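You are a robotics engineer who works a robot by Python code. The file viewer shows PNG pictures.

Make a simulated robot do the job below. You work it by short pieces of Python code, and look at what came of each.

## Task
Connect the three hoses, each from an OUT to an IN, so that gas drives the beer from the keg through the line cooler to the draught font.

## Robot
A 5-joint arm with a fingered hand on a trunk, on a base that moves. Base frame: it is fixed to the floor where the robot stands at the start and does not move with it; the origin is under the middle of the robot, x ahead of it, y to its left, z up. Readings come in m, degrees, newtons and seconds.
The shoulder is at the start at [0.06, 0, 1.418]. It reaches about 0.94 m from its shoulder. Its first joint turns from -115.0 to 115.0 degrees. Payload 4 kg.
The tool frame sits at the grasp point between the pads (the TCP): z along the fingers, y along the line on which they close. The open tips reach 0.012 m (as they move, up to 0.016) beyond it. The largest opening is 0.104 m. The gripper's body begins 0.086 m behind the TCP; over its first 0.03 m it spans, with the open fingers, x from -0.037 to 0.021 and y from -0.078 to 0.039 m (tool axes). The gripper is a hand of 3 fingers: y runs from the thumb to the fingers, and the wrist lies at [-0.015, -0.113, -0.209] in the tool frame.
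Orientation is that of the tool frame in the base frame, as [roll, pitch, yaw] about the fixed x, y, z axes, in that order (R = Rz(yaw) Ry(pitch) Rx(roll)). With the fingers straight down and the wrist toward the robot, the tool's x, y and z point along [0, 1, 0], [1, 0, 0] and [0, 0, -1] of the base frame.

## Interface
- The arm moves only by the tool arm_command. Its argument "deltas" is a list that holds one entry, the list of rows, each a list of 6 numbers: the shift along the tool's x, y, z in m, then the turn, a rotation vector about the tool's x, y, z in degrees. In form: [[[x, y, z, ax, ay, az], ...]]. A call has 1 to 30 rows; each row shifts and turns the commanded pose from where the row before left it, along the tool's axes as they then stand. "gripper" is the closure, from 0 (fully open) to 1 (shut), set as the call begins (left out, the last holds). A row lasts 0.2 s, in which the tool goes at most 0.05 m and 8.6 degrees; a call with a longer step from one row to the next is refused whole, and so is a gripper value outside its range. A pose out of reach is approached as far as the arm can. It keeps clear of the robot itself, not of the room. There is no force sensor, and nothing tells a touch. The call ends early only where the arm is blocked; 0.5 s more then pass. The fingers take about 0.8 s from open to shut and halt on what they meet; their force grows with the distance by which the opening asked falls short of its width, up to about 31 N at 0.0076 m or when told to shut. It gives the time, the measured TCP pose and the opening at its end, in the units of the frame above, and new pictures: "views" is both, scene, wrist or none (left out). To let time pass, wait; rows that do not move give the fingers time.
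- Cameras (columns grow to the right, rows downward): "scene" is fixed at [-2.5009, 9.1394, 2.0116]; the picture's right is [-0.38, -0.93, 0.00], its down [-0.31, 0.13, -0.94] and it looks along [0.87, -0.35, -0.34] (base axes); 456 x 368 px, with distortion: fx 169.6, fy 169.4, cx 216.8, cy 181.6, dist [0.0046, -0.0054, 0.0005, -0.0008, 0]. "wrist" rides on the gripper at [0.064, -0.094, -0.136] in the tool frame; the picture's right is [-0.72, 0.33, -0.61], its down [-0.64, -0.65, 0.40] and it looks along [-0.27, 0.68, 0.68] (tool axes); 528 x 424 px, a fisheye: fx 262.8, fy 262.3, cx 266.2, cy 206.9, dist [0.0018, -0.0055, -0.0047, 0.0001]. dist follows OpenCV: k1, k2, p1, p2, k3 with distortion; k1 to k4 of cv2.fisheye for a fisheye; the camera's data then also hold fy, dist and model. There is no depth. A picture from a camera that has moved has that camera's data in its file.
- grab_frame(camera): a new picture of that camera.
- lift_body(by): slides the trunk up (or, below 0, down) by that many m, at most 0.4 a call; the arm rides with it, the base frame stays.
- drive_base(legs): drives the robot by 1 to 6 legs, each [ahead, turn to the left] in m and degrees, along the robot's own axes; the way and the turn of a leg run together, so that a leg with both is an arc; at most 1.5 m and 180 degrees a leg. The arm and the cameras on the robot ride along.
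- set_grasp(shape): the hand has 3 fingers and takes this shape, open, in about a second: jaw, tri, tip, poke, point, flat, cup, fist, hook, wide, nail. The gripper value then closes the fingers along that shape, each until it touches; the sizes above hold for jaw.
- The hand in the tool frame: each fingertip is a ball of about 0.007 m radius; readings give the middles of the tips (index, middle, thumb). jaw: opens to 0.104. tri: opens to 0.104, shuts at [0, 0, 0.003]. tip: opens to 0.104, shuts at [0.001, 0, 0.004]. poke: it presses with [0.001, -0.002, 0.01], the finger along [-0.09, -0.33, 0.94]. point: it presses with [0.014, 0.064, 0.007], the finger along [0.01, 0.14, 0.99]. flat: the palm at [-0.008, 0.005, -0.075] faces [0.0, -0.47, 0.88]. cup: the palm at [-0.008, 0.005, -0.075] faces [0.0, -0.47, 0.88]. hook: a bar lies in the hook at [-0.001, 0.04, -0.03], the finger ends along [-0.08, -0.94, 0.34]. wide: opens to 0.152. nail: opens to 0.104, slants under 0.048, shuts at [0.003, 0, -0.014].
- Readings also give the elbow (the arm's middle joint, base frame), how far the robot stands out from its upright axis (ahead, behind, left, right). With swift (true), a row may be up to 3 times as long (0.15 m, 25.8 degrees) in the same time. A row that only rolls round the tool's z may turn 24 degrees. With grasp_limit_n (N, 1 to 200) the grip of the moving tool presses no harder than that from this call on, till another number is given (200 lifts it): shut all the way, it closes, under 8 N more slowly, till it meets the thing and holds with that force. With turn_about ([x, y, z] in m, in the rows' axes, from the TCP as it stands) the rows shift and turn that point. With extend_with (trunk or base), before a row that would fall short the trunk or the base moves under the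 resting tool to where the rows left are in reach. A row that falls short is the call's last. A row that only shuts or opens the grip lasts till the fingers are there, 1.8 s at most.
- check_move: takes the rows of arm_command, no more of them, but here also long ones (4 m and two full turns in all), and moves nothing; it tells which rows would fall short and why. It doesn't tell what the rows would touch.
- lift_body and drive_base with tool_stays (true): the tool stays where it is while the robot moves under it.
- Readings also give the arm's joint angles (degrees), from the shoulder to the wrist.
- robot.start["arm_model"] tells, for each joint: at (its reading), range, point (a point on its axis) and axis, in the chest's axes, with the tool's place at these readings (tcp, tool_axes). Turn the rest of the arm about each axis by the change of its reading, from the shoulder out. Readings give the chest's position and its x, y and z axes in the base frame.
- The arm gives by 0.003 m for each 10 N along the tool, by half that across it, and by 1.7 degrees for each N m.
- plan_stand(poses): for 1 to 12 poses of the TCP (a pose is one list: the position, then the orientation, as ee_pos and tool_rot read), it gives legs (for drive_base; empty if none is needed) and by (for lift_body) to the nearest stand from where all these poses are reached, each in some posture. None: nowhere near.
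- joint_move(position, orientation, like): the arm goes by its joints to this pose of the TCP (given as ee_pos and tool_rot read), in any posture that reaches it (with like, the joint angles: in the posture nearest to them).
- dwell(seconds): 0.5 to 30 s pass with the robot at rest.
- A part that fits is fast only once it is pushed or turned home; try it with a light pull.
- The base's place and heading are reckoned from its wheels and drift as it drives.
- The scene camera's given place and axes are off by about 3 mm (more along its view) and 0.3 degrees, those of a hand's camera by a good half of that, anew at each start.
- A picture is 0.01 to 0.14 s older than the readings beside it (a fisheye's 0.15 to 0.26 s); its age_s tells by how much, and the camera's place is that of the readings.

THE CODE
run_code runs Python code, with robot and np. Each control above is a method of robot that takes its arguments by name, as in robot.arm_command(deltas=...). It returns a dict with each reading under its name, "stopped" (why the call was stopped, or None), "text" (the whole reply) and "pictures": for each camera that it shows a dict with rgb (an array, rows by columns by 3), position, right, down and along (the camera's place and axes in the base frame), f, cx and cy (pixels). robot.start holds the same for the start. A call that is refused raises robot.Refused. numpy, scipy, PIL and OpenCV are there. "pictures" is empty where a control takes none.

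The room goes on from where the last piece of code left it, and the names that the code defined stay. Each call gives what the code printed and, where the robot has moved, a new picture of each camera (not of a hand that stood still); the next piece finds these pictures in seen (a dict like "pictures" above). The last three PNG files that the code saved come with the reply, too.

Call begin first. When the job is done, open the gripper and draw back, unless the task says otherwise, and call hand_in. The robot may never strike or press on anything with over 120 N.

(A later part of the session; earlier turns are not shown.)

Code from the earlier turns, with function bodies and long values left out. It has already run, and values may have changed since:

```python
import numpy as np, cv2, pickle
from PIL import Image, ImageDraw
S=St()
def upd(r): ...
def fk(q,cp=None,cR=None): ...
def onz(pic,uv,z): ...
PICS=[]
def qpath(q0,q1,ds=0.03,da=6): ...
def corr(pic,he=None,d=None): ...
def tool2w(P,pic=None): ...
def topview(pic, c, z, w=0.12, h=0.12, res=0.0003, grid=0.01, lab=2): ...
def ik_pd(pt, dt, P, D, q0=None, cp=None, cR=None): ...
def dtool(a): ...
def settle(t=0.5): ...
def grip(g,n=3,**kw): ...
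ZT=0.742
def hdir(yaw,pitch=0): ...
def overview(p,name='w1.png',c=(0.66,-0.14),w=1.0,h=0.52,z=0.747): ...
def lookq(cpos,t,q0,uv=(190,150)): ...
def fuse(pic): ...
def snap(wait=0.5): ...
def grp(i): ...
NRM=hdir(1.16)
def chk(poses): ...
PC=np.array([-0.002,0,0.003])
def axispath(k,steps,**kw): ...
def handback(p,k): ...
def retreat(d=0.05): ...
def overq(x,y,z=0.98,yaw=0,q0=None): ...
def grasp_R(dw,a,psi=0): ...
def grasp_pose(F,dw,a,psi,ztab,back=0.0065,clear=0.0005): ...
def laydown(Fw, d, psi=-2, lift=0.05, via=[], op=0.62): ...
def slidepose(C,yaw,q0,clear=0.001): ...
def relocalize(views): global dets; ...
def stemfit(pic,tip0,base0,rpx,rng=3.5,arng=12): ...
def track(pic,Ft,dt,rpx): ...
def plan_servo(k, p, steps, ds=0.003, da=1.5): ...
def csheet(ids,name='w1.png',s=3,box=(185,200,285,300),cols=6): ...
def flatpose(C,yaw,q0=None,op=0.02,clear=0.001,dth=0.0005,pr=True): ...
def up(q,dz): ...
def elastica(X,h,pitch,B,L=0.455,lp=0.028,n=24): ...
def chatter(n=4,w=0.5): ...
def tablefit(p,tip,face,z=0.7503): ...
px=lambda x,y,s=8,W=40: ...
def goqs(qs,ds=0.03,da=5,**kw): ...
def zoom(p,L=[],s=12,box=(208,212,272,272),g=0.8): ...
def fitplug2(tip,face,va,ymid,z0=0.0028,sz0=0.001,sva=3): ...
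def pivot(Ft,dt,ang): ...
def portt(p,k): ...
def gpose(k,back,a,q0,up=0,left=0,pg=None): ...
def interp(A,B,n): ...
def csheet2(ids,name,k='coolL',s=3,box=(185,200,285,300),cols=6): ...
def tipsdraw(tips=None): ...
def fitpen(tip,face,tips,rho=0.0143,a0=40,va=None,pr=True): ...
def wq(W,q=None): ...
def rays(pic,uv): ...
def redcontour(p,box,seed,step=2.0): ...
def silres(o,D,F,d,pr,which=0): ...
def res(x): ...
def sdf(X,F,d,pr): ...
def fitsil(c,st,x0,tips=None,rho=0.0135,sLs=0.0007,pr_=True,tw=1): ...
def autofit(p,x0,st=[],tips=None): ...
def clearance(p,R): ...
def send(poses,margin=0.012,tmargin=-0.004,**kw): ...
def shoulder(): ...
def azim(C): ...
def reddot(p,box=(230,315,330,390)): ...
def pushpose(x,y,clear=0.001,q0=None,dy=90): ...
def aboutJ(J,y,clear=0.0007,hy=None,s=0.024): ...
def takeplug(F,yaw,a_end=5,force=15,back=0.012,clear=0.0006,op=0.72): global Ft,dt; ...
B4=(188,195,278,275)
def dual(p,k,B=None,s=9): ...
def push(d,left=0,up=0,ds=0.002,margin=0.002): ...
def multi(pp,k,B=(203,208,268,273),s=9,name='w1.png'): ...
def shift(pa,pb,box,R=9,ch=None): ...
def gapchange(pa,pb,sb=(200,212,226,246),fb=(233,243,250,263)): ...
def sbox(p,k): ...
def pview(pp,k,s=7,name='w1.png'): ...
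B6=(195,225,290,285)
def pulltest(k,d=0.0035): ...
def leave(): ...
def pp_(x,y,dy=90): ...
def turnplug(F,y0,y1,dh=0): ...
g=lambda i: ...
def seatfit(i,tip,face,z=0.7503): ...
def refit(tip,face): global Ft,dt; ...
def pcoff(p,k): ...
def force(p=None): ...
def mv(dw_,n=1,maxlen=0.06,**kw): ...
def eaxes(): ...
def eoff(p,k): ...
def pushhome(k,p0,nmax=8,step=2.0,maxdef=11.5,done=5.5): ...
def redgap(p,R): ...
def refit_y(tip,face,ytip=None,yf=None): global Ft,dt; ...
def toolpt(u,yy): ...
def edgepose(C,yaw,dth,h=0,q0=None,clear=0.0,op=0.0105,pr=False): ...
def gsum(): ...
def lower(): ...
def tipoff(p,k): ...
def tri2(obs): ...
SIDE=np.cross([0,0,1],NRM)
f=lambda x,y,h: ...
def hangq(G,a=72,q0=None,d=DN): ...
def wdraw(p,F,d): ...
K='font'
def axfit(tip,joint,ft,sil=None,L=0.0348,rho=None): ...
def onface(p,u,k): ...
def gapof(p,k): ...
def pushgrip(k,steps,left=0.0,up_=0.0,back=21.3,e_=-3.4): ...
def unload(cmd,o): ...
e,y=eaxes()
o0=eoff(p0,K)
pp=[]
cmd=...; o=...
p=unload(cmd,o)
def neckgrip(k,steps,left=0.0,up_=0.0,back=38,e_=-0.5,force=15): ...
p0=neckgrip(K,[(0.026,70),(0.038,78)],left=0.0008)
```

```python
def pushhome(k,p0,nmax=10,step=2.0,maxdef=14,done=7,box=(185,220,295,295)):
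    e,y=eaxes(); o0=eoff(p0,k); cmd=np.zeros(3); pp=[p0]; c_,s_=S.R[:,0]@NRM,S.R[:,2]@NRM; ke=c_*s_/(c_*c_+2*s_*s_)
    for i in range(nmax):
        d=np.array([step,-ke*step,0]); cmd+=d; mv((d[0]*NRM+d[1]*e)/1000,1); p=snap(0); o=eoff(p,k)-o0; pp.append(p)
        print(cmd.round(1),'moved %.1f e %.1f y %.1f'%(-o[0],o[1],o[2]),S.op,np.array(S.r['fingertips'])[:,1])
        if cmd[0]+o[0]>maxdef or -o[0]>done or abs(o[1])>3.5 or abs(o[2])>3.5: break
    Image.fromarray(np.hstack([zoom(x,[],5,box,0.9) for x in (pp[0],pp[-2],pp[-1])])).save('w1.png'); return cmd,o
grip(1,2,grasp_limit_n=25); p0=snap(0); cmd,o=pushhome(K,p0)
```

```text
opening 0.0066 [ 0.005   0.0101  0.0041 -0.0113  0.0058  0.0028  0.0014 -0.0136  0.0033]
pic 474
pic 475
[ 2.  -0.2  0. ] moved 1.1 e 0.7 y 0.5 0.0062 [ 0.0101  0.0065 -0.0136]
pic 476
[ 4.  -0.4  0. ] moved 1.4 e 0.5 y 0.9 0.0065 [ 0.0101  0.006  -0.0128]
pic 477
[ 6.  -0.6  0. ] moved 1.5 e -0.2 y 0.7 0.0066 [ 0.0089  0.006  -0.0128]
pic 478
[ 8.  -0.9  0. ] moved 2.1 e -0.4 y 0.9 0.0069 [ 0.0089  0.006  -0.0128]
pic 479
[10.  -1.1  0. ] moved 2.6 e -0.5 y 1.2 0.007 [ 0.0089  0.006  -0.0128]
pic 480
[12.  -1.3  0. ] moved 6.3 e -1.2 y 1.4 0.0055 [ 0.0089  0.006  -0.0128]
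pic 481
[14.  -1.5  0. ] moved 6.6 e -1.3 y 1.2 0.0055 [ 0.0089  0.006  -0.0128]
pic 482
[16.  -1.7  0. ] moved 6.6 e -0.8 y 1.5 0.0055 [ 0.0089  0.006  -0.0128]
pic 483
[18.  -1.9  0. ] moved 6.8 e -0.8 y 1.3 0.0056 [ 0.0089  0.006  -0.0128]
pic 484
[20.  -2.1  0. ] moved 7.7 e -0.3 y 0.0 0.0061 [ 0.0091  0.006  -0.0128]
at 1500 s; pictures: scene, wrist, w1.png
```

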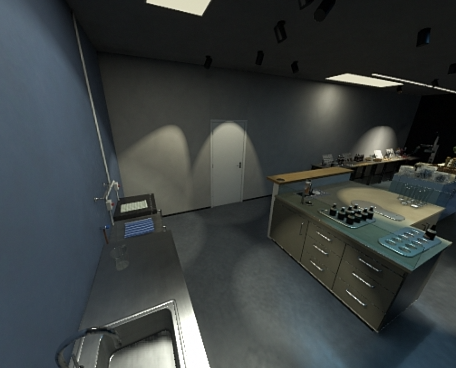

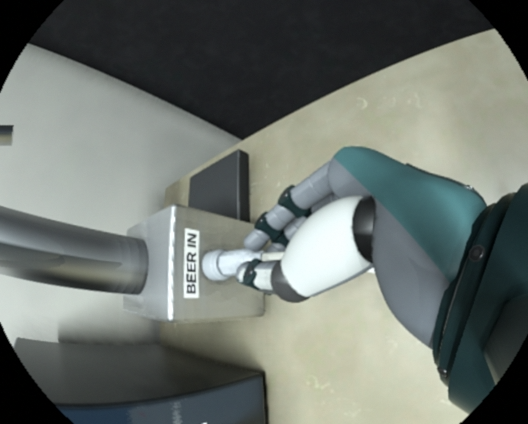

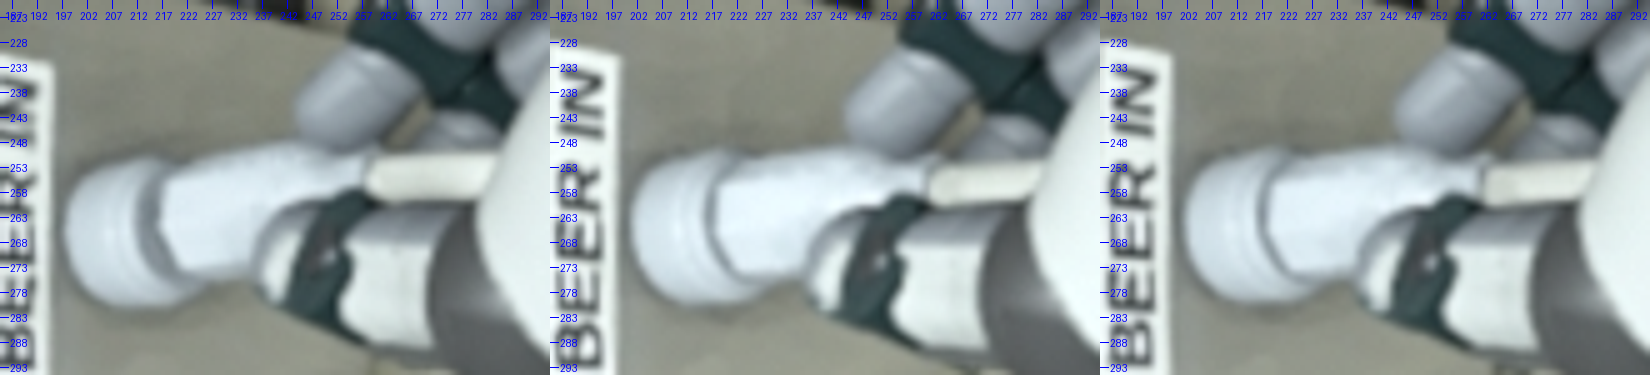

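```python
p=unload(cmd,o); print(eoff(p,K))
poses,q=axispath(K,[(0.028,72),(0.017,62)],left=0.0008); send(poses,margin=0.005); pulltest(K)
```

```text
opening 0.0352 [ 0.0056  0.0252  0.0042 -0.0114  0.0247  0.0045  0.     -0.0259  0.0027]
pic 485
[29.9 -0.5  0.6]
  err mm [ 0.7 -0.2 -0.1] deg [-0.   -0.21 -0.17]
opening 0.0113 [ 0.0057  0.0118  0.0051 -0.0118  0.0119  0.0041  0.0008 -0.015   0.0038]
opening 0.0116 [ 0.0064  0.0116  0.0045 -0.0113  0.0117  0.0032  0.0006 -0.0133  0.002 ]
pic 486
pic 487
opening 0.039 [ 0.006   0.0266  0.0046 -0.0109  0.027   0.0036  0.0004 -0.0269  0.0017]
pic 488
pull 3.5 mm commanded, hand moved 1.2
at 1512 s; pictures: scene, wrist, w2.png
```

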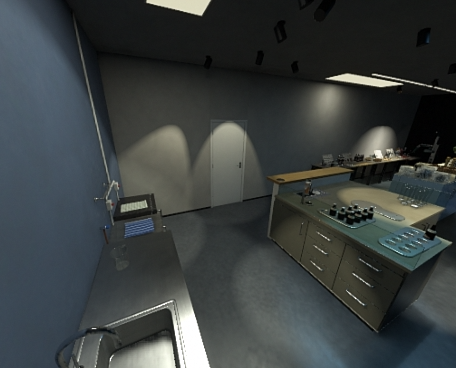

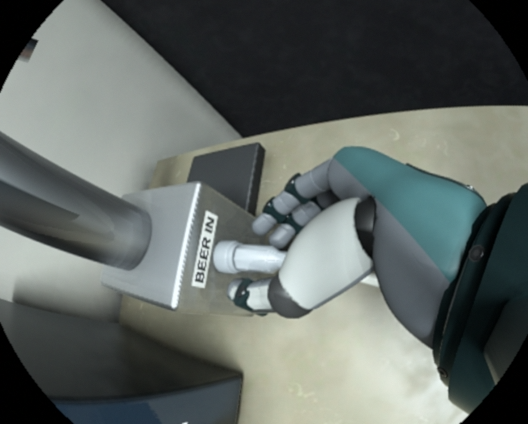

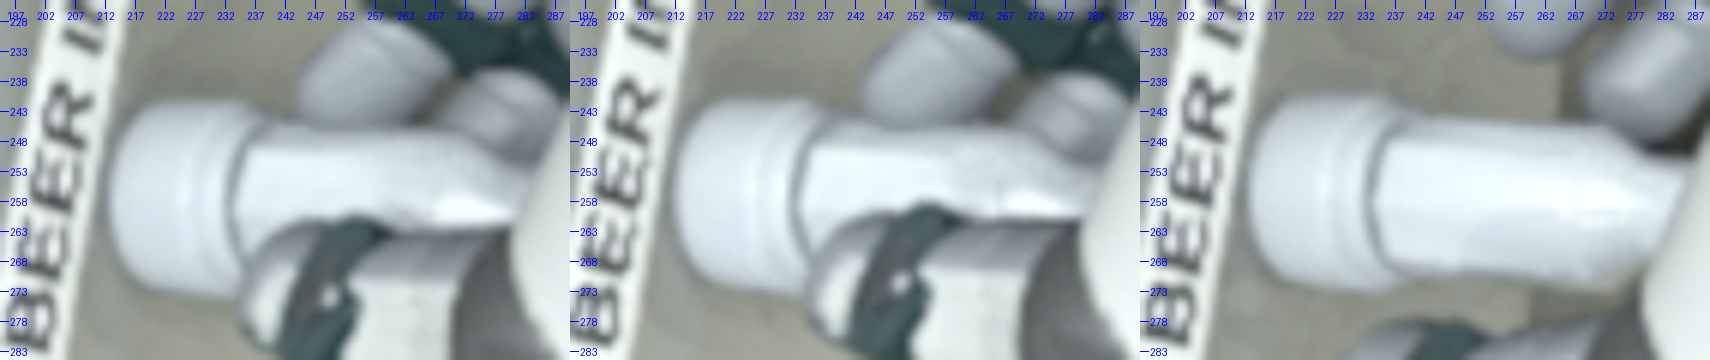

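```python
leave(); q1=ik_pd(PC,dtool(45),[0.72,-0.43,0.93],NRM,S.q)[0]; q2=overq(0.52,-0.30,1.02,yaw=30); print(q1.round(1),q2.round(1))
goqs([S.q,q1,q2]); p=snap(0.5); overview(p,c=(0.64,-0.14))
```

```text
err mm [-0.3  2.  -1.6] deg [ 0.18 -0.06 -0.  ]
[ 30.6  46.7 112.4 -21.   80.6] [ 28.4  19.3 125.2  35.5  30.8]
  err mm [ 3.2  8.2 -1.2] deg [-0.08 -0.05 -0.9 ]
pic 489
at 1519 s; pictures: scene, wrist, w1.png
```

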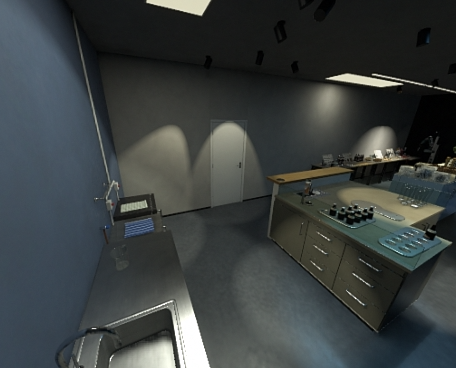

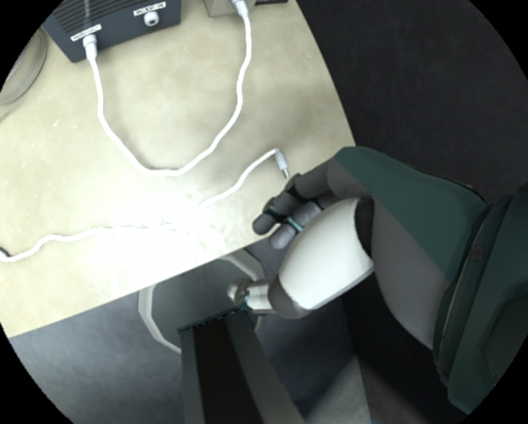

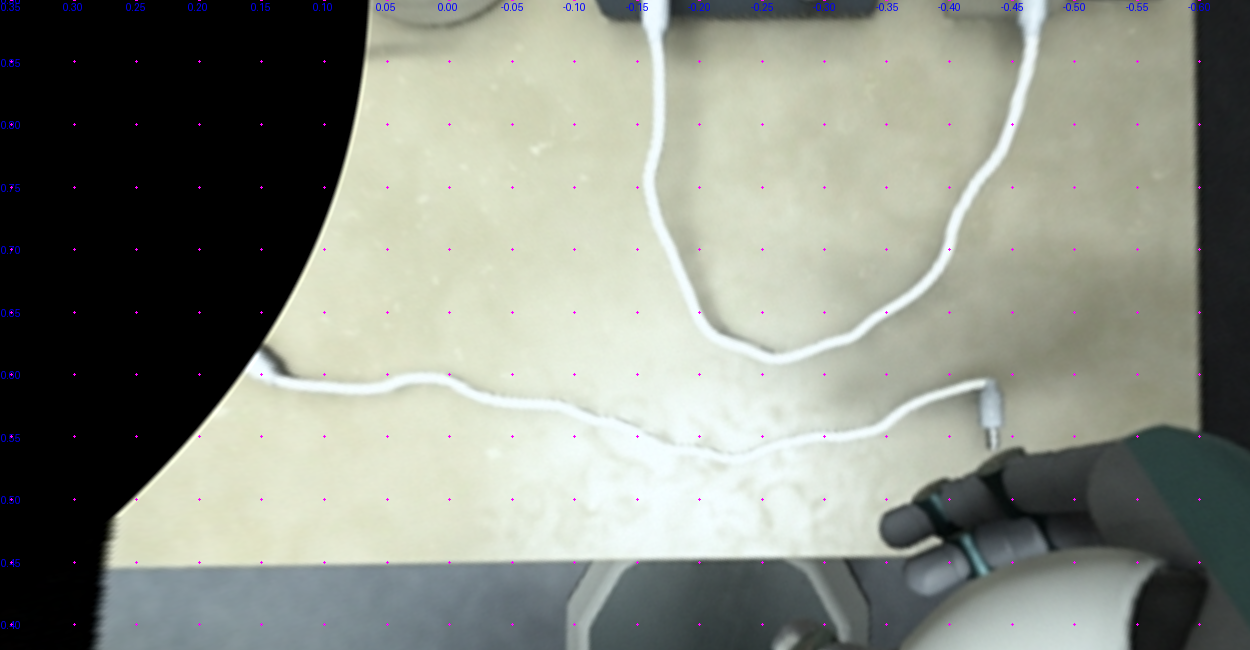

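```python
f=lambda x,y,h: flatpose((x,y),azim((x,y))+90,[S.base[2]-azim((x,y)),75,120,-60,0],op=0.0,dth=0.0003,clear=h,pr=False)[0]
Jr=np.array([0.594,-0.432]); pt=lambda th,r=0.031,s=0.022: Jr+r*hdir(th)[:2]+s*hdir(th-90)[:2]
c0=pt(182,0.036,0.030); print(c0)
QS=[S.q,f(*c0,0.06),f(*c0,0.001)]
poses=sum([qpath(a,b,0.025,5) for a,b in zip(QS[:-1],QS[1:])],[])
if chk(poses):
    send(poses,gripper=0.97); goqs([S.q]+[f(*pt(th),0.001) for th in (185,200,215,230)],ds=0.006,da=3)
    c1=pt(230,0.031,0.034); goqs([S.q,f(*c1,0.002),f(*c1,0.045)],ds=0.01); grip(0.68,3); p=snap(0.5)
    Image.fromarray(topview(p,(0.575,-0.45),0.7503,0.12,0.12,0.00015,0.01,1)).save('w1.png')
```

```text
[ 0.557  -0.4033]
every row is in reach
  err mm [-1.7 -3.8  3.6] deg [-0.44  0.1   0.1 ]
  err mm [ 0.3 -0.5 -0.5] deg [0.09 0.07 0.04]
  err mm [-0.8 -0.8 -1.3] deg [-0.04  0.18  0.1 ]
opening 0.0311 [ 0.0056  0.0239  0.0038 -0.0109  0.0225  0.0039  0.0004 -0.0235  0.0036]
pic 490
at 1529 s; pictures: scene, wrist, w1.png
```

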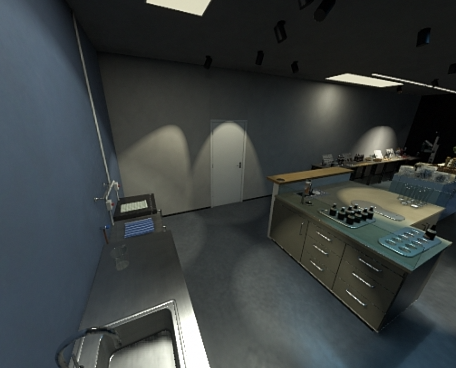

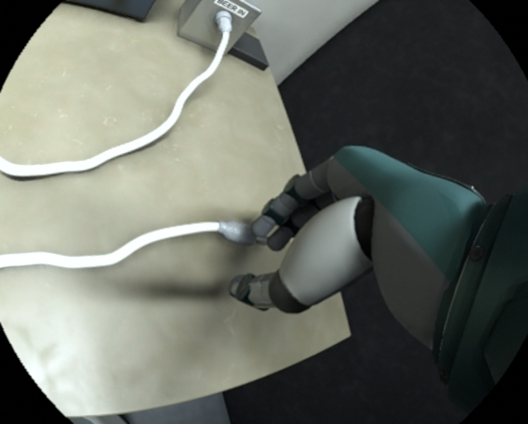

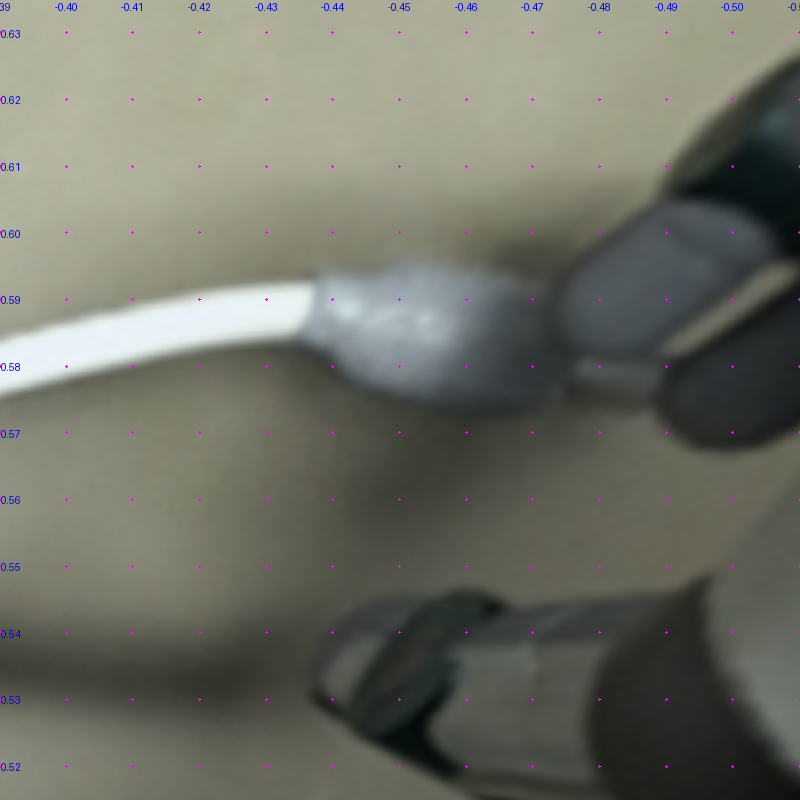

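```python
fg=lambda x,y,h,yaw=None,op=0.015: flatpose((x,y),azim((x,y))+84 if yaw is None else yaw,[S.base[2]-azim((x,y)),75,120,-60,0],op=op,dth=0.0003,clear=h,pr=False)[0]
C=(0.5853,-0.4585); qa=fg(*C,0.0003,66)
goqs([S.q,up(qa,0.025),qa],ds=0.008,da=3,gripper=0.7); settle(); grip(1,6,grasp_limit_n=3)
goqs([S.q,fg(0.575,-0.457,-0.0005)],ds=0.005,da=3); grip(1,3,grasp_limit_n=20); print(gsum()); p1=snap(0)
goqs([S.q,fg(0.54,-0.458,0.003),fg(0.49,-0.46,0.004)],ds=0.012,da=3); p2=snap(0.5); print(gsum())
Image.fromarray(np.hstack([zoom(x,[],6,(200,210,310,310),0.7) for x in (p1,p2)])).save('w1.png')
```

```text
err mm [ 0.5 -0.6  1.8] deg [ 0.16 -0.04 -0.21]
opening 0.0134 [ 0.0062  0.0113  0.0039 -0.0107  0.0133  0.0045 -0.0003 -0.0165  0.0027]
  err mm [0.6 0.8 1.9] deg [-0.47 -0.22  0.27]
opening 0.0111 [ 0.0069  0.0111  0.0031 -0.011   0.0106  0.0043  0.0004 -0.015   0.0031]
(np.float64(25.8), np.float64(-2.1))
pic 491
  err mm [ 2.3  0.1 -2.1] deg [-0.04 -0.2  -0.06]
pic 492
(np.float64(26.2), np.float64(-1.9))
at 1539 s; pictures: scene, wrist, w1.png
```

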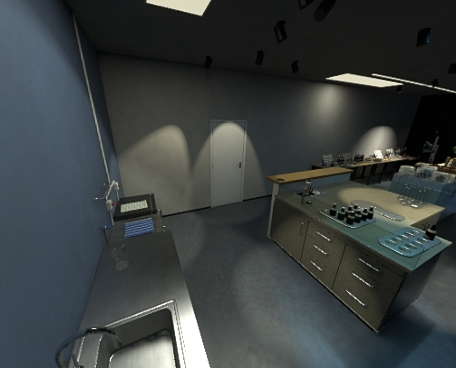

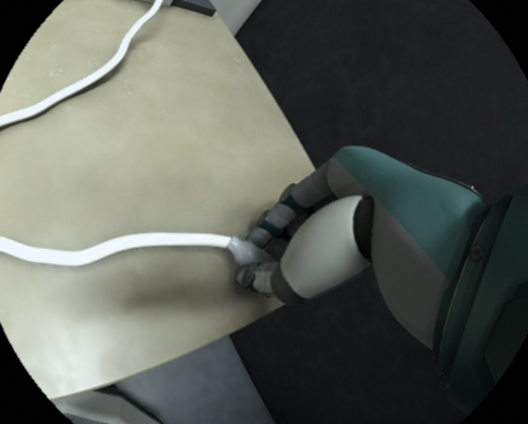

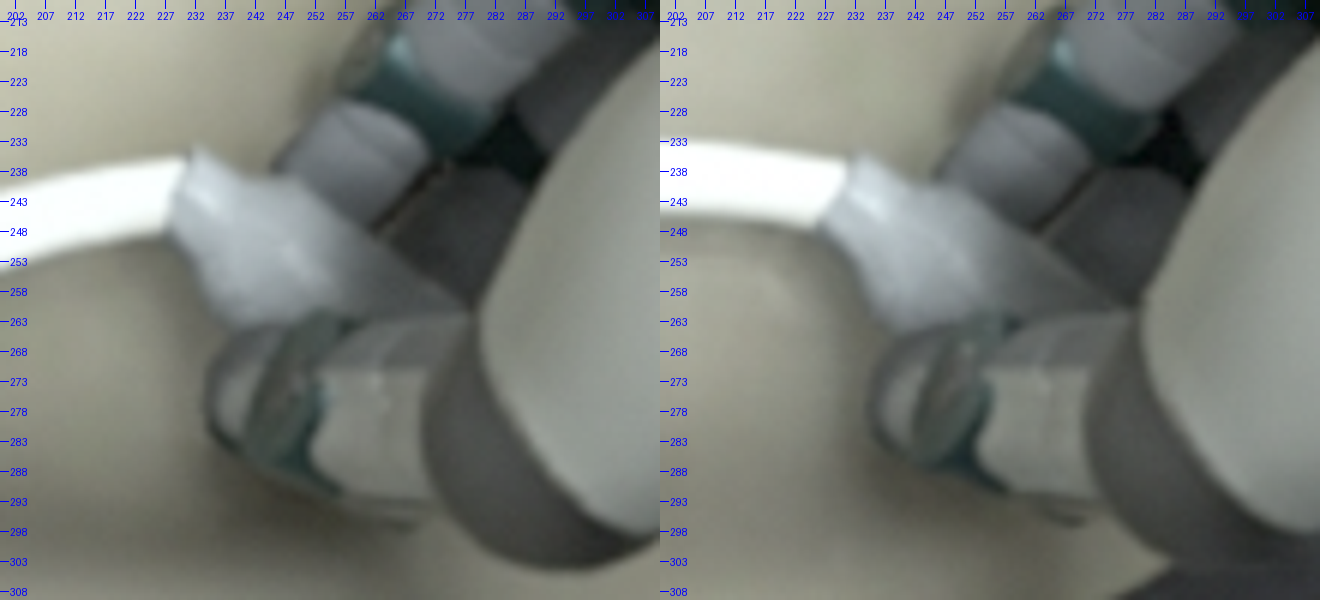

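```python
QS=[S.q,fg(0.43,-0.465,0.004),fg(0.37,-0.475,0.002)]
poses=sum([qpath(a,b,0.012,3) for a,b in zip(QS[:-1],QS[1:])],[])
if chk(poses):
    send(poses); p=snap(0.5); print(gsum()); Image.fromarray(topview(p,(0.50,-0.25),0.746,0.7,0.4,0.0006,0.05,1)).save('w1.png')
```

```text
every row is in reach
  err mm [-1.6  2.5  0.4] deg [ 0.17 -0.03 -0.17]
pic 493
(np.float64(26.4), np.float64(-2.7))
at 1543 s; pictures: scene, wrist, w1.png
```

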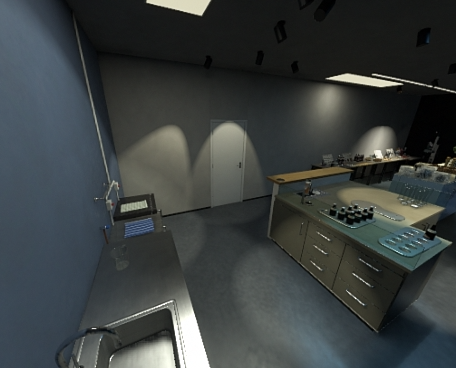

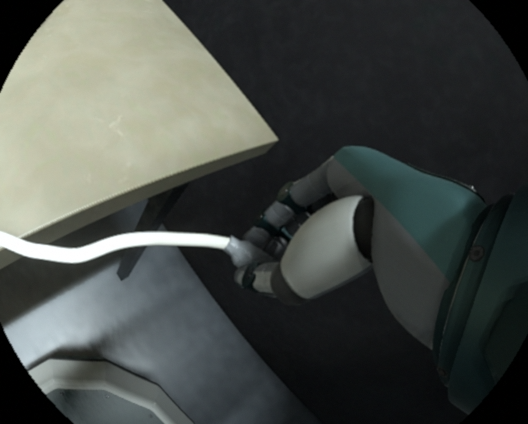

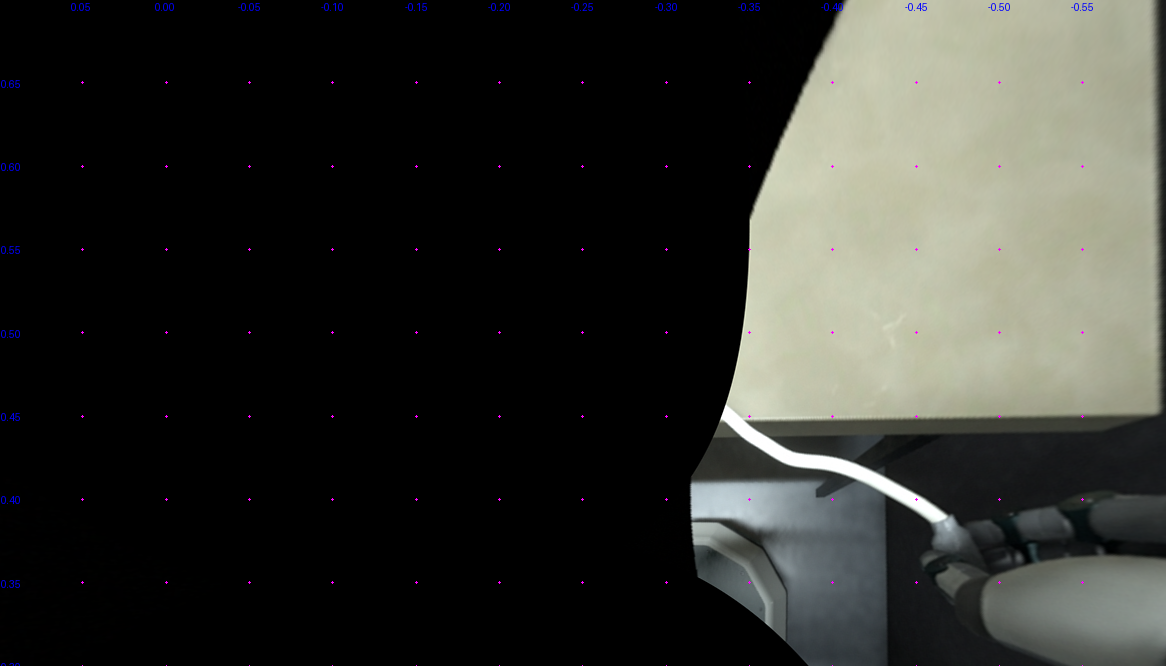

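```python
QS=[S.q,fg(0.335,-0.47,0.0),fg(0.335,-0.462,-0.04),fg(0.345,-0.445,-0.09)]
poses=sum([qpath(a,b,0.012,3) for a,b in zip(QS[:-1],QS[1:])],[])
if chk(poses):
    send(poses); p1=snap(0.5); print(gsum())
    grip(0.6,4); mv([0,0,0.05],3); mv([0,0,0.05],2); p=snap(1.5)
    Image.fromarray(p1['rgb']).save('w1.png')
```

```text
every row is in reach
  err mm [-0.1 -1.4  0.9] deg [-0.25 -0.   -0.03]
pic 494
(np.float64(25.7), np.float64(-2.4))
opening 0.0417 [ 0.0057  0.0281  0.0038 -0.0105  0.0277  0.0037 -0.0004 -0.0285  0.0025]
pic 495
at 1552 s; pictures: scene, wrist, w1.png
```

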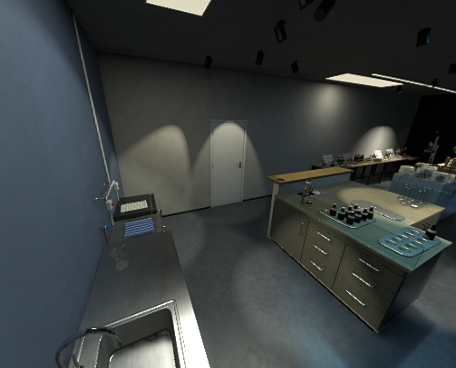

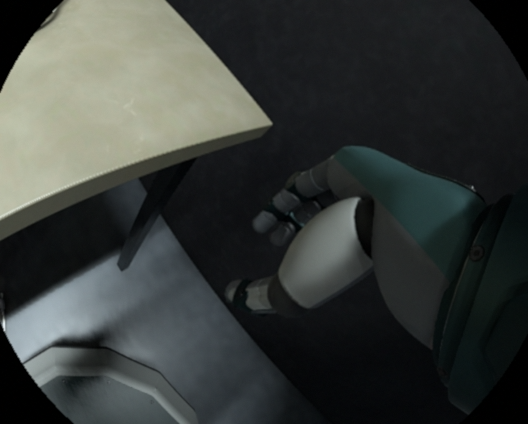

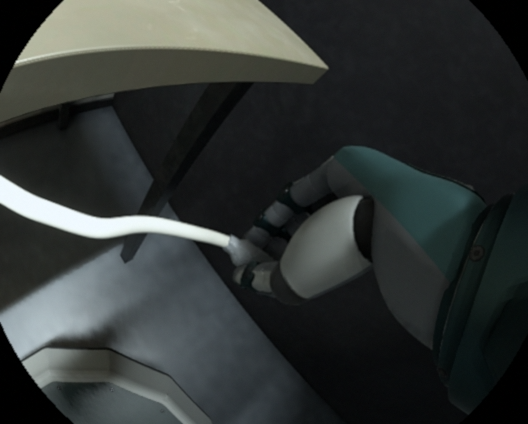

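```python
q1=up(S.q,0.12); q2=lookq((0.36,-0.42,1.05),(0.42,-0.15,0.62),[55,50,130,-30,0]); print(clearance(*fk(q2)))
poses=qpath(S.q,q1,0.03,5)+qpath(q1,q2,0.03,7)
if chk(poses):
    send(poses); p=snap(0.5); Image.fromarray(p['rgb']).resize((1056,848),Image.BICUBIC).save('w1.png')
```

```text
look [ 67.6  46.4 118.5  47.6 -19.2] 0.142 tcp [ 0.2804 -0.3738  0.9105] cam [ 0.3669 -0.4217  1.0577]
(np.float64(0.5055428602665897), np.float64(1.0))
every row is in reach
  err mm [3.7 3.4 2. ] deg [ 0.04  0.67 -0.07]
pic 496
at 1556 s; pictures: scene, wrist, w1.png
```

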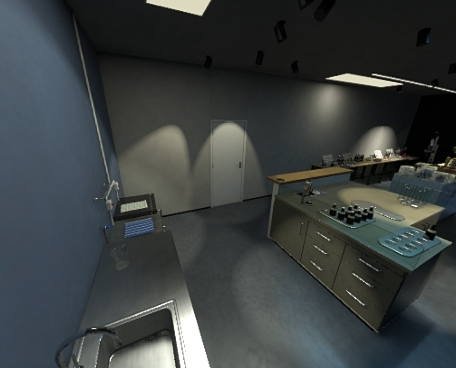

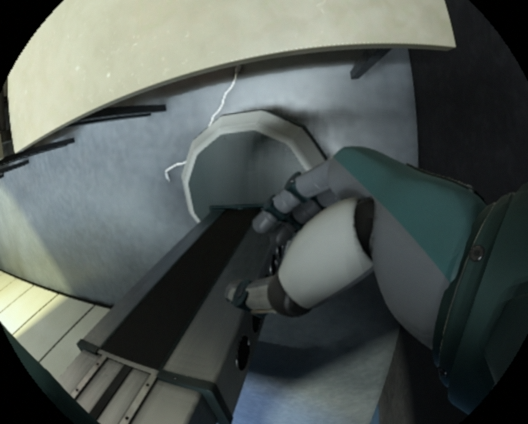

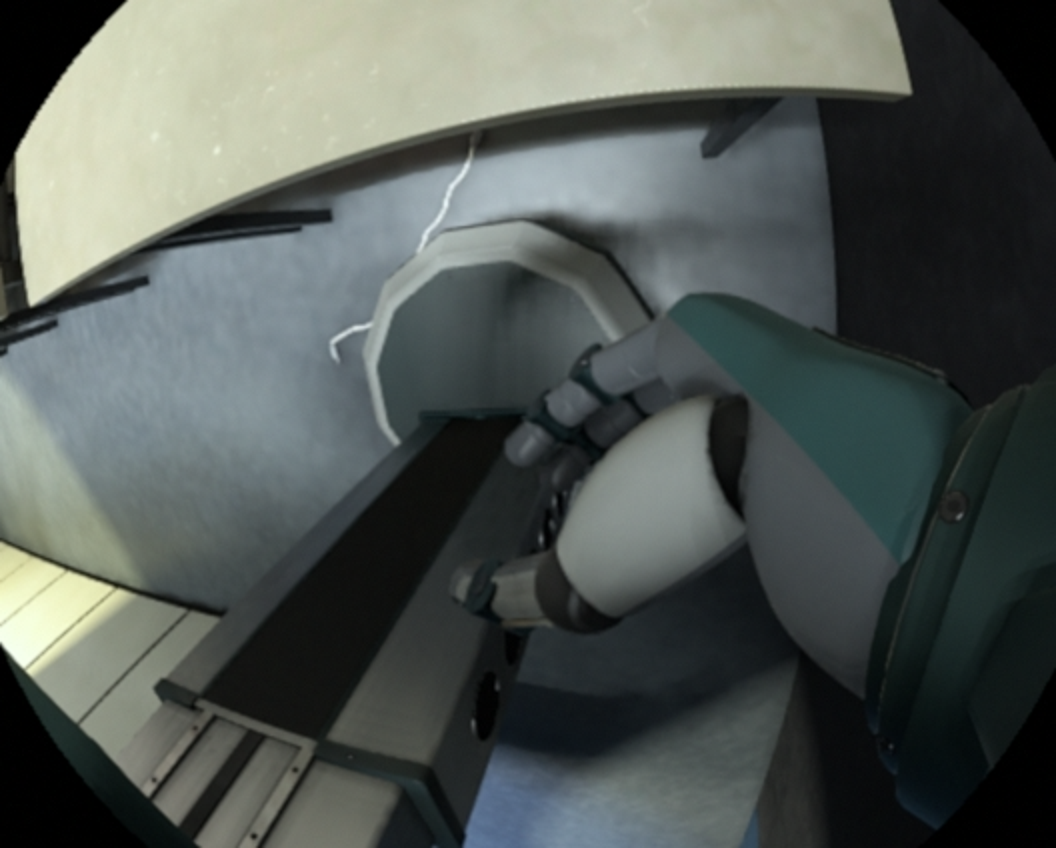

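```python
for u in [(237,70),(233,87),(222,106),(210,125),(185,162),(166,172),(168,181)]: print(u,onz(p,np.array(u,float),0.004).round(3))
Image.fromarray(topview(p,(0.35,0.0),0.004,1.2,1.0,0.0012,0.1,1)).save('w1.png'); print(S.r['text'])
```

```text
(237, 70) [ 0.594 -0.107  0.004]
(233, 87) [ 0.525 -0.08   0.004]
(222, 106) [ 0.453 -0.021  0.004]
(210, 125) [0.381 0.047 0.004]
(185, 162) [0.235 0.202 0.004]
(166, 172) [0.2   0.319 0.004]
(168, 181) [0.155 0.319 0.004]
t: 1555.7
ee_pos: [0.2838, -0.3707, 0.9122]
tool_rot: [-111.6, -9.7, 37.8]
opening: 0.0417
shape: jaw
fingertips: [[0.0057, 0.0281, 0.0038], [-0.0105, 0.0277, 0.0037], [-0.0004, -0.0285, 0.0025]]
joint angles: [66.8, 46.5, 0.0, 118.4, 0.0, 48.0, -18.1]
elbow: [0.2922, -0.4, 1.4206]
trunk travel left (down, up): [-0.727, 0.263]
robot x, y, heading: [0.129, -0.1491, -0.8]
stands out: [0.286, 0.286, 0.326, 0.432]
chest position: [0.1291, -0.1501, 1.2142]
chest axes: [[0.9999, -0.0139, 0.0], [0.0139, 0.9999, 0.0], [0.0, 0.0, 1.0]]
at 1556 s; pictures: w1.png
```

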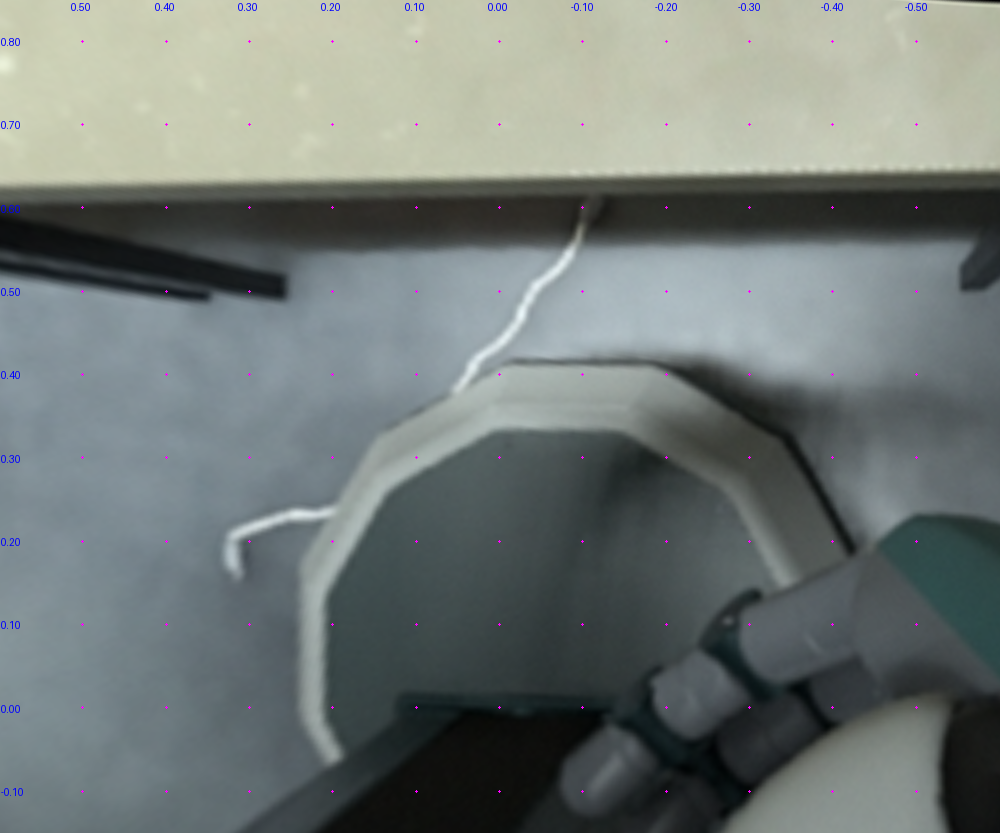

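```python
print(azim((0.18,0.318)))
qL=np.array([-91.,45,127,-35,0]); print(fk(qL)[0])
qm=np.array([60.,30,135,-10,0]); qm2=np.array([-60.,30,135,-10,0]); print(fk(qm)[0],fk(qm2)[0])
QS=[S.q,qm,qm2,qL]
segs=[qpath(a,b,0.045,7.5) for a,b in zip(QS[:-1],QS[1:])]; print([len(s_) for s_ in segs],[np.round(np.array([clearance(*P_) for P_ in s_]).min(0),3) for s_ in segs])
chk(sum(segs,[]))
```

```text
91.11100292123669
[0.1722 0.3364 0.8855]
[ 0.3962 -0.4904  0.9283] [0.3795 0.1982 0.9283]
[8, 19, 7] [array([0.443, 0.217]), array([0.233, 0.171]), array([0.455, 1.   ])]
every row is in reach
at 1556 s; pictures: scene, wrist
```

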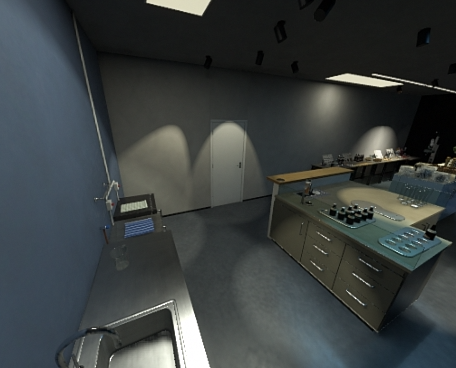

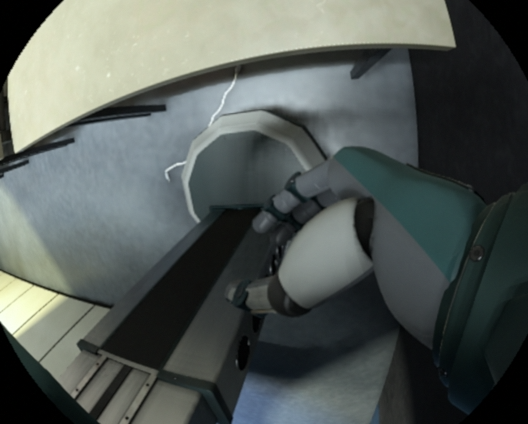

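```python
send(sum(segs,[])); p=snap(0.5); print(S.r['stands out'],S.r['elbow'])
```

```text
err mm [-1.2 -0.3 -2.2] deg [ 0.01 -0.3   0.19]
pic 497
[0.286, 0.286, 0.547, 0.326] [0.1894, 0.1128, 1.4265]
at 1564 s; pictures: scene, wrist
```

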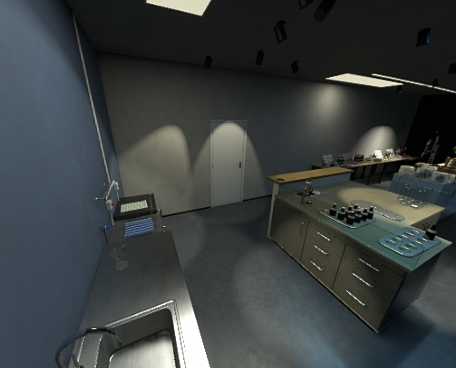

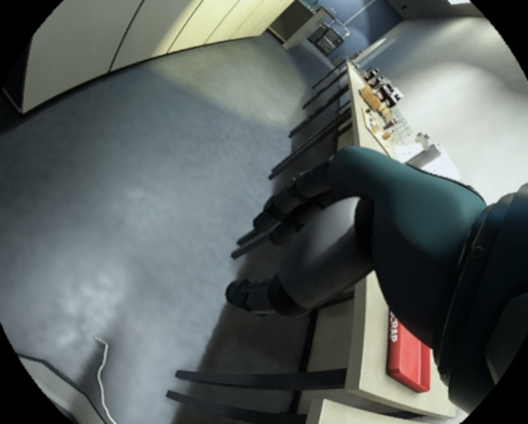

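```python
r=upd(robot.lift_body(by=-0.4)); print(r['stopped'],S.cp,S.p)
if r['stopped'] is None:
    r=upd(robot.lift_body(by=-0.13)); print(r['stopped'],S.cp,S.p)
ff=lambda x,y,h,yaw,op=0.016,pr=False: flatpose((x,y),yaw,[S.base[2]-azim((x,y)),85,95,-35,0],op=op,dth=0.0003,clear=h-ZT,pr=pr)[0]
qh=ff(0.178,0.318,0.09,176,pr=True); qa=ff(0.178,0.318,0.0,176,pr=True)
poses=qpath(S.q,qh,0.025,5); chk(poses+qpath(qh,qa,0.02,4))
```

```text
None [ 0.1283 -0.15    0.8165] [0.1712 0.3355 0.4857]
None [ 0.1286 -0.1493  0.6847] [0.1708 0.336  0.3542]
[-90.1  87.6  97.6 -44.3   4.1] a 2.6 cost 0.0 tips z [-0.644  -0.645  -0.6447]
[-90.1 103.2  78.9 -41.2   4.1] a 2.6 cost 0.0 tips z [-0.734  -0.735  -0.7347]
every row is in reach
at 1572 s; pictures: scene, wrist
```

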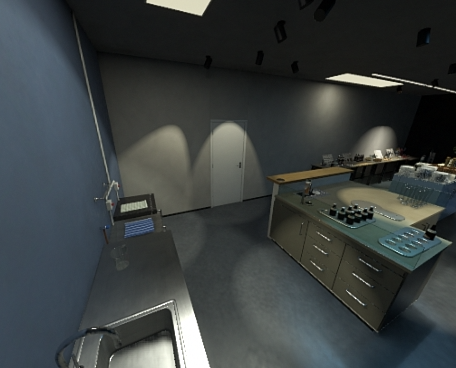

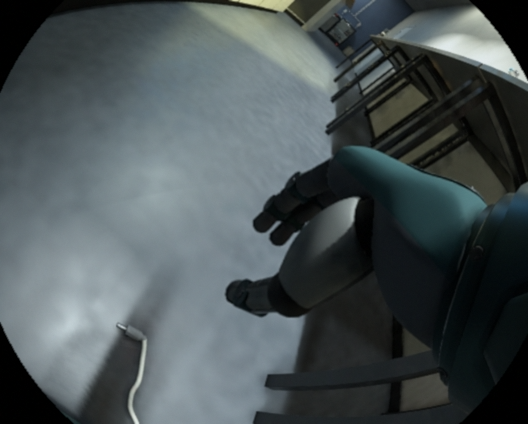

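```python
send(poses,gripper=0.66); pA=snap(0.5)
goqs([S.q,ff(0.20,0.305,0.04,176)],ds=0.015); pB=snap(0.5)
Image.fromarray(np.hstack([topview(x,(0.175,0.32),0.0085,0.10,0.10,0.000125,0.01,1) for x in (pA,pB)])).save('w1.png')
```

```text
err mm [0.3 0.2 0.3] deg [-0.03  0.03  0.01]
pic 498
  err mm [ 0.5  0.1 -0.1] deg [-0.02  0.23 -0.21]
pic 499
at 1577 s; pictures: scene, wrist, w1.png
```

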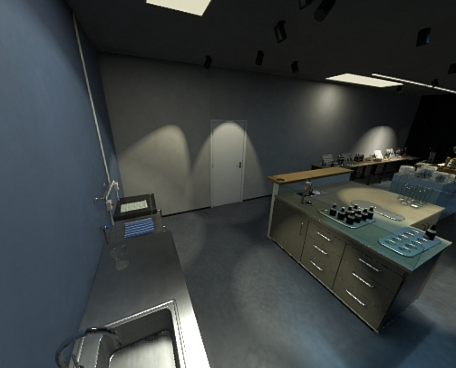

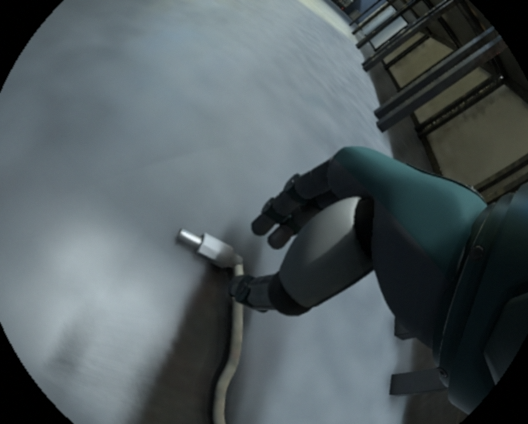

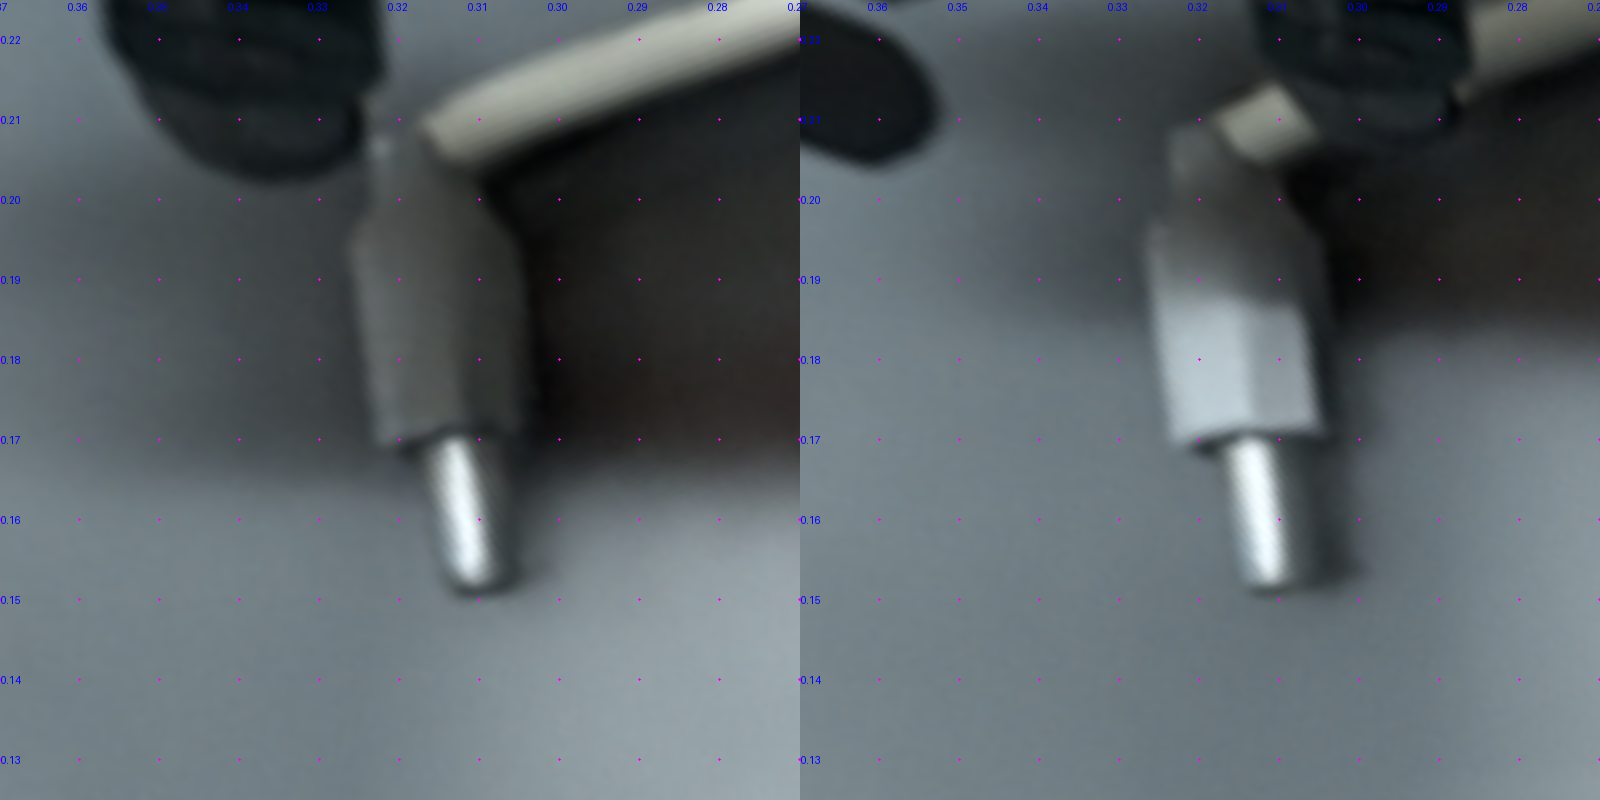

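```python
ZT_=ZT
try:
    ZT=0.0
    goqs([S.q,flatpose((0.182,0.314),187,S.q,clear=0.035,pr=False)[0]],ds=0.012)
    p=takeplug((0.170,0.3125),187,a_end=5,clear=-0.0005,force=20); iseat=len(PICS)-2
finally: ZT=ZT_
print(gsum()); pb=snap(2.0); print(shift(p,pb,(216,226,250,262),5),gsum())
Image.fromarray(np.hstack([zoom(corr(fuse(PICS[i])),[],9,B4,0.7) for i in (iseat,-1)])).save('w1.png')
```

```text
err mm [-1.4  0.6 -1.1] deg [ 0.3  -0.05  0.17]
[-90.6 102.7  79.8 -41.3  -9. ] a -5.6 cost 0.0 tips z [0.0075 0.0089 0.008 ]
  err mm [ 0.9 -0.4  1.8] deg [0.15 0.04 0.17]
  err mm [-1.7 -1.3 -0.2] deg [-0.54 -0.05 -0.1 ]
tips z [0.0085 0.0098 0.0088]
opening 0.0137 [ 0.0071  0.0069  0.004  -0.0107  0.0149  0.0041  0.0004 -0.0209  0.0029]
pic 500
[-89.4 103.7  78.6 -42.2   7.1] a 4.6 cost 0.0 tips z [0.008  0.0065 0.0068]
  err mm [-0.8 -2.7  3.8] deg [-0.54 -0.21  0.36]
tips z [0.0124 0.0094 0.01  ]
opening 0.0093 [ 0.0076 -0.0016  0.0021 -0.0112  0.012   0.0031 -0.0056 -0.0201  0.0034]
pic 501
pic 502
0.0063 [ 0.0064  0.0038  0.0052 -0.0101  0.0138  0.0045 -0.0055 -0.0169  0.0033]
(np.float64(25.7), np.float64(-4.0))
pic 503
(array([-1.5 ,  2.25]), np.float32(0.971686)) (np.float64(24.2), np.float64(-4.6))
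at 1590 s; pictures: scene, wrist, w1.png
```

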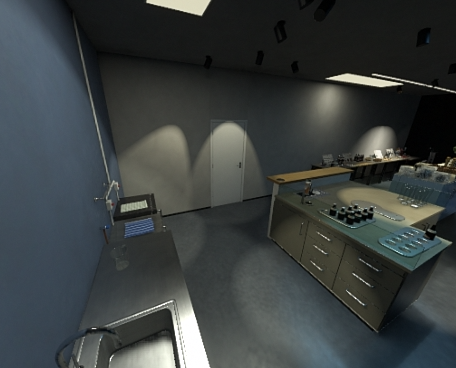

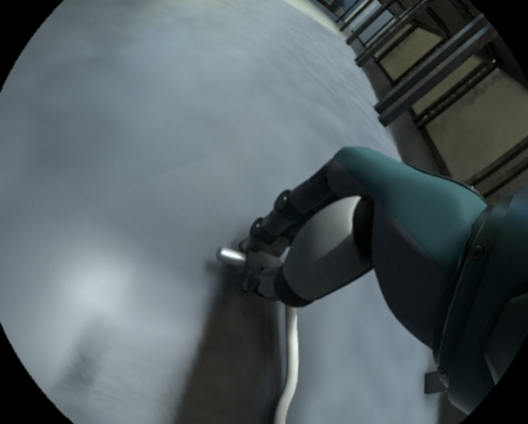

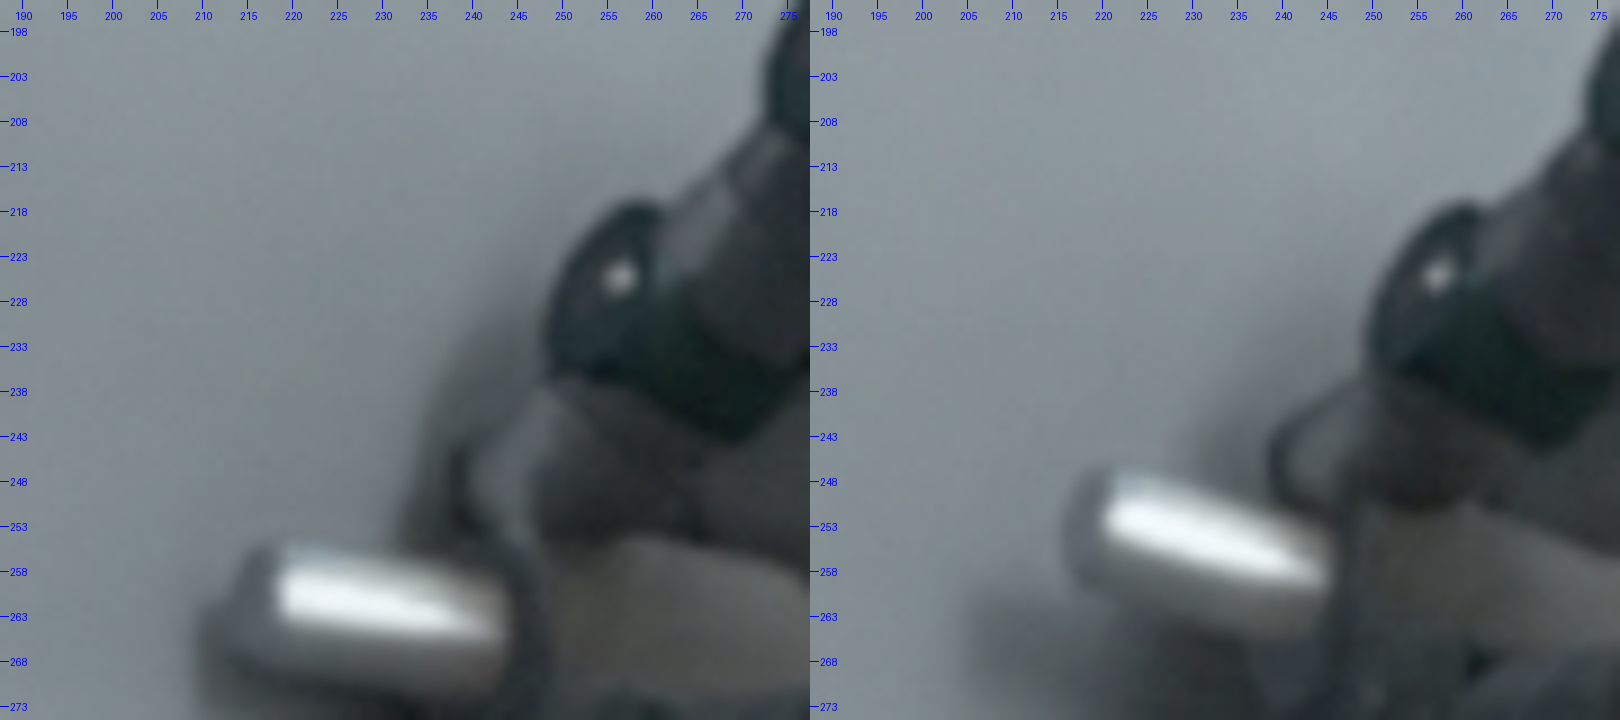

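```python
grip(1,2,grasp_limit_n=3); mv([0,0,-0.015],2); r=settle(); print(tool2w(r['fingertips'])[:,2]); grip(0.68,4); mv([0.008,0,0.035],2); p=snap(0.8)
Image.fromarray(topview(p,(0.18,0.32),0.0095,0.10,0.10,0.000125,0.01,1)).save('w1.png')
```

```text
opening 0.0071 [ 0.0061  0.0053  0.0044 -0.0107  0.0127  0.004  -0.0039 -0.0185  0.0034]
[0.0117 0.0097 0.0098]
opening 0.0351 [ 0.0058  0.0235  0.0042 -0.0111  0.0233  0.004   0.001  -0.0286  0.0028]
pic 504
at 1596 s; pictures: scene, wrist, w1.png
```

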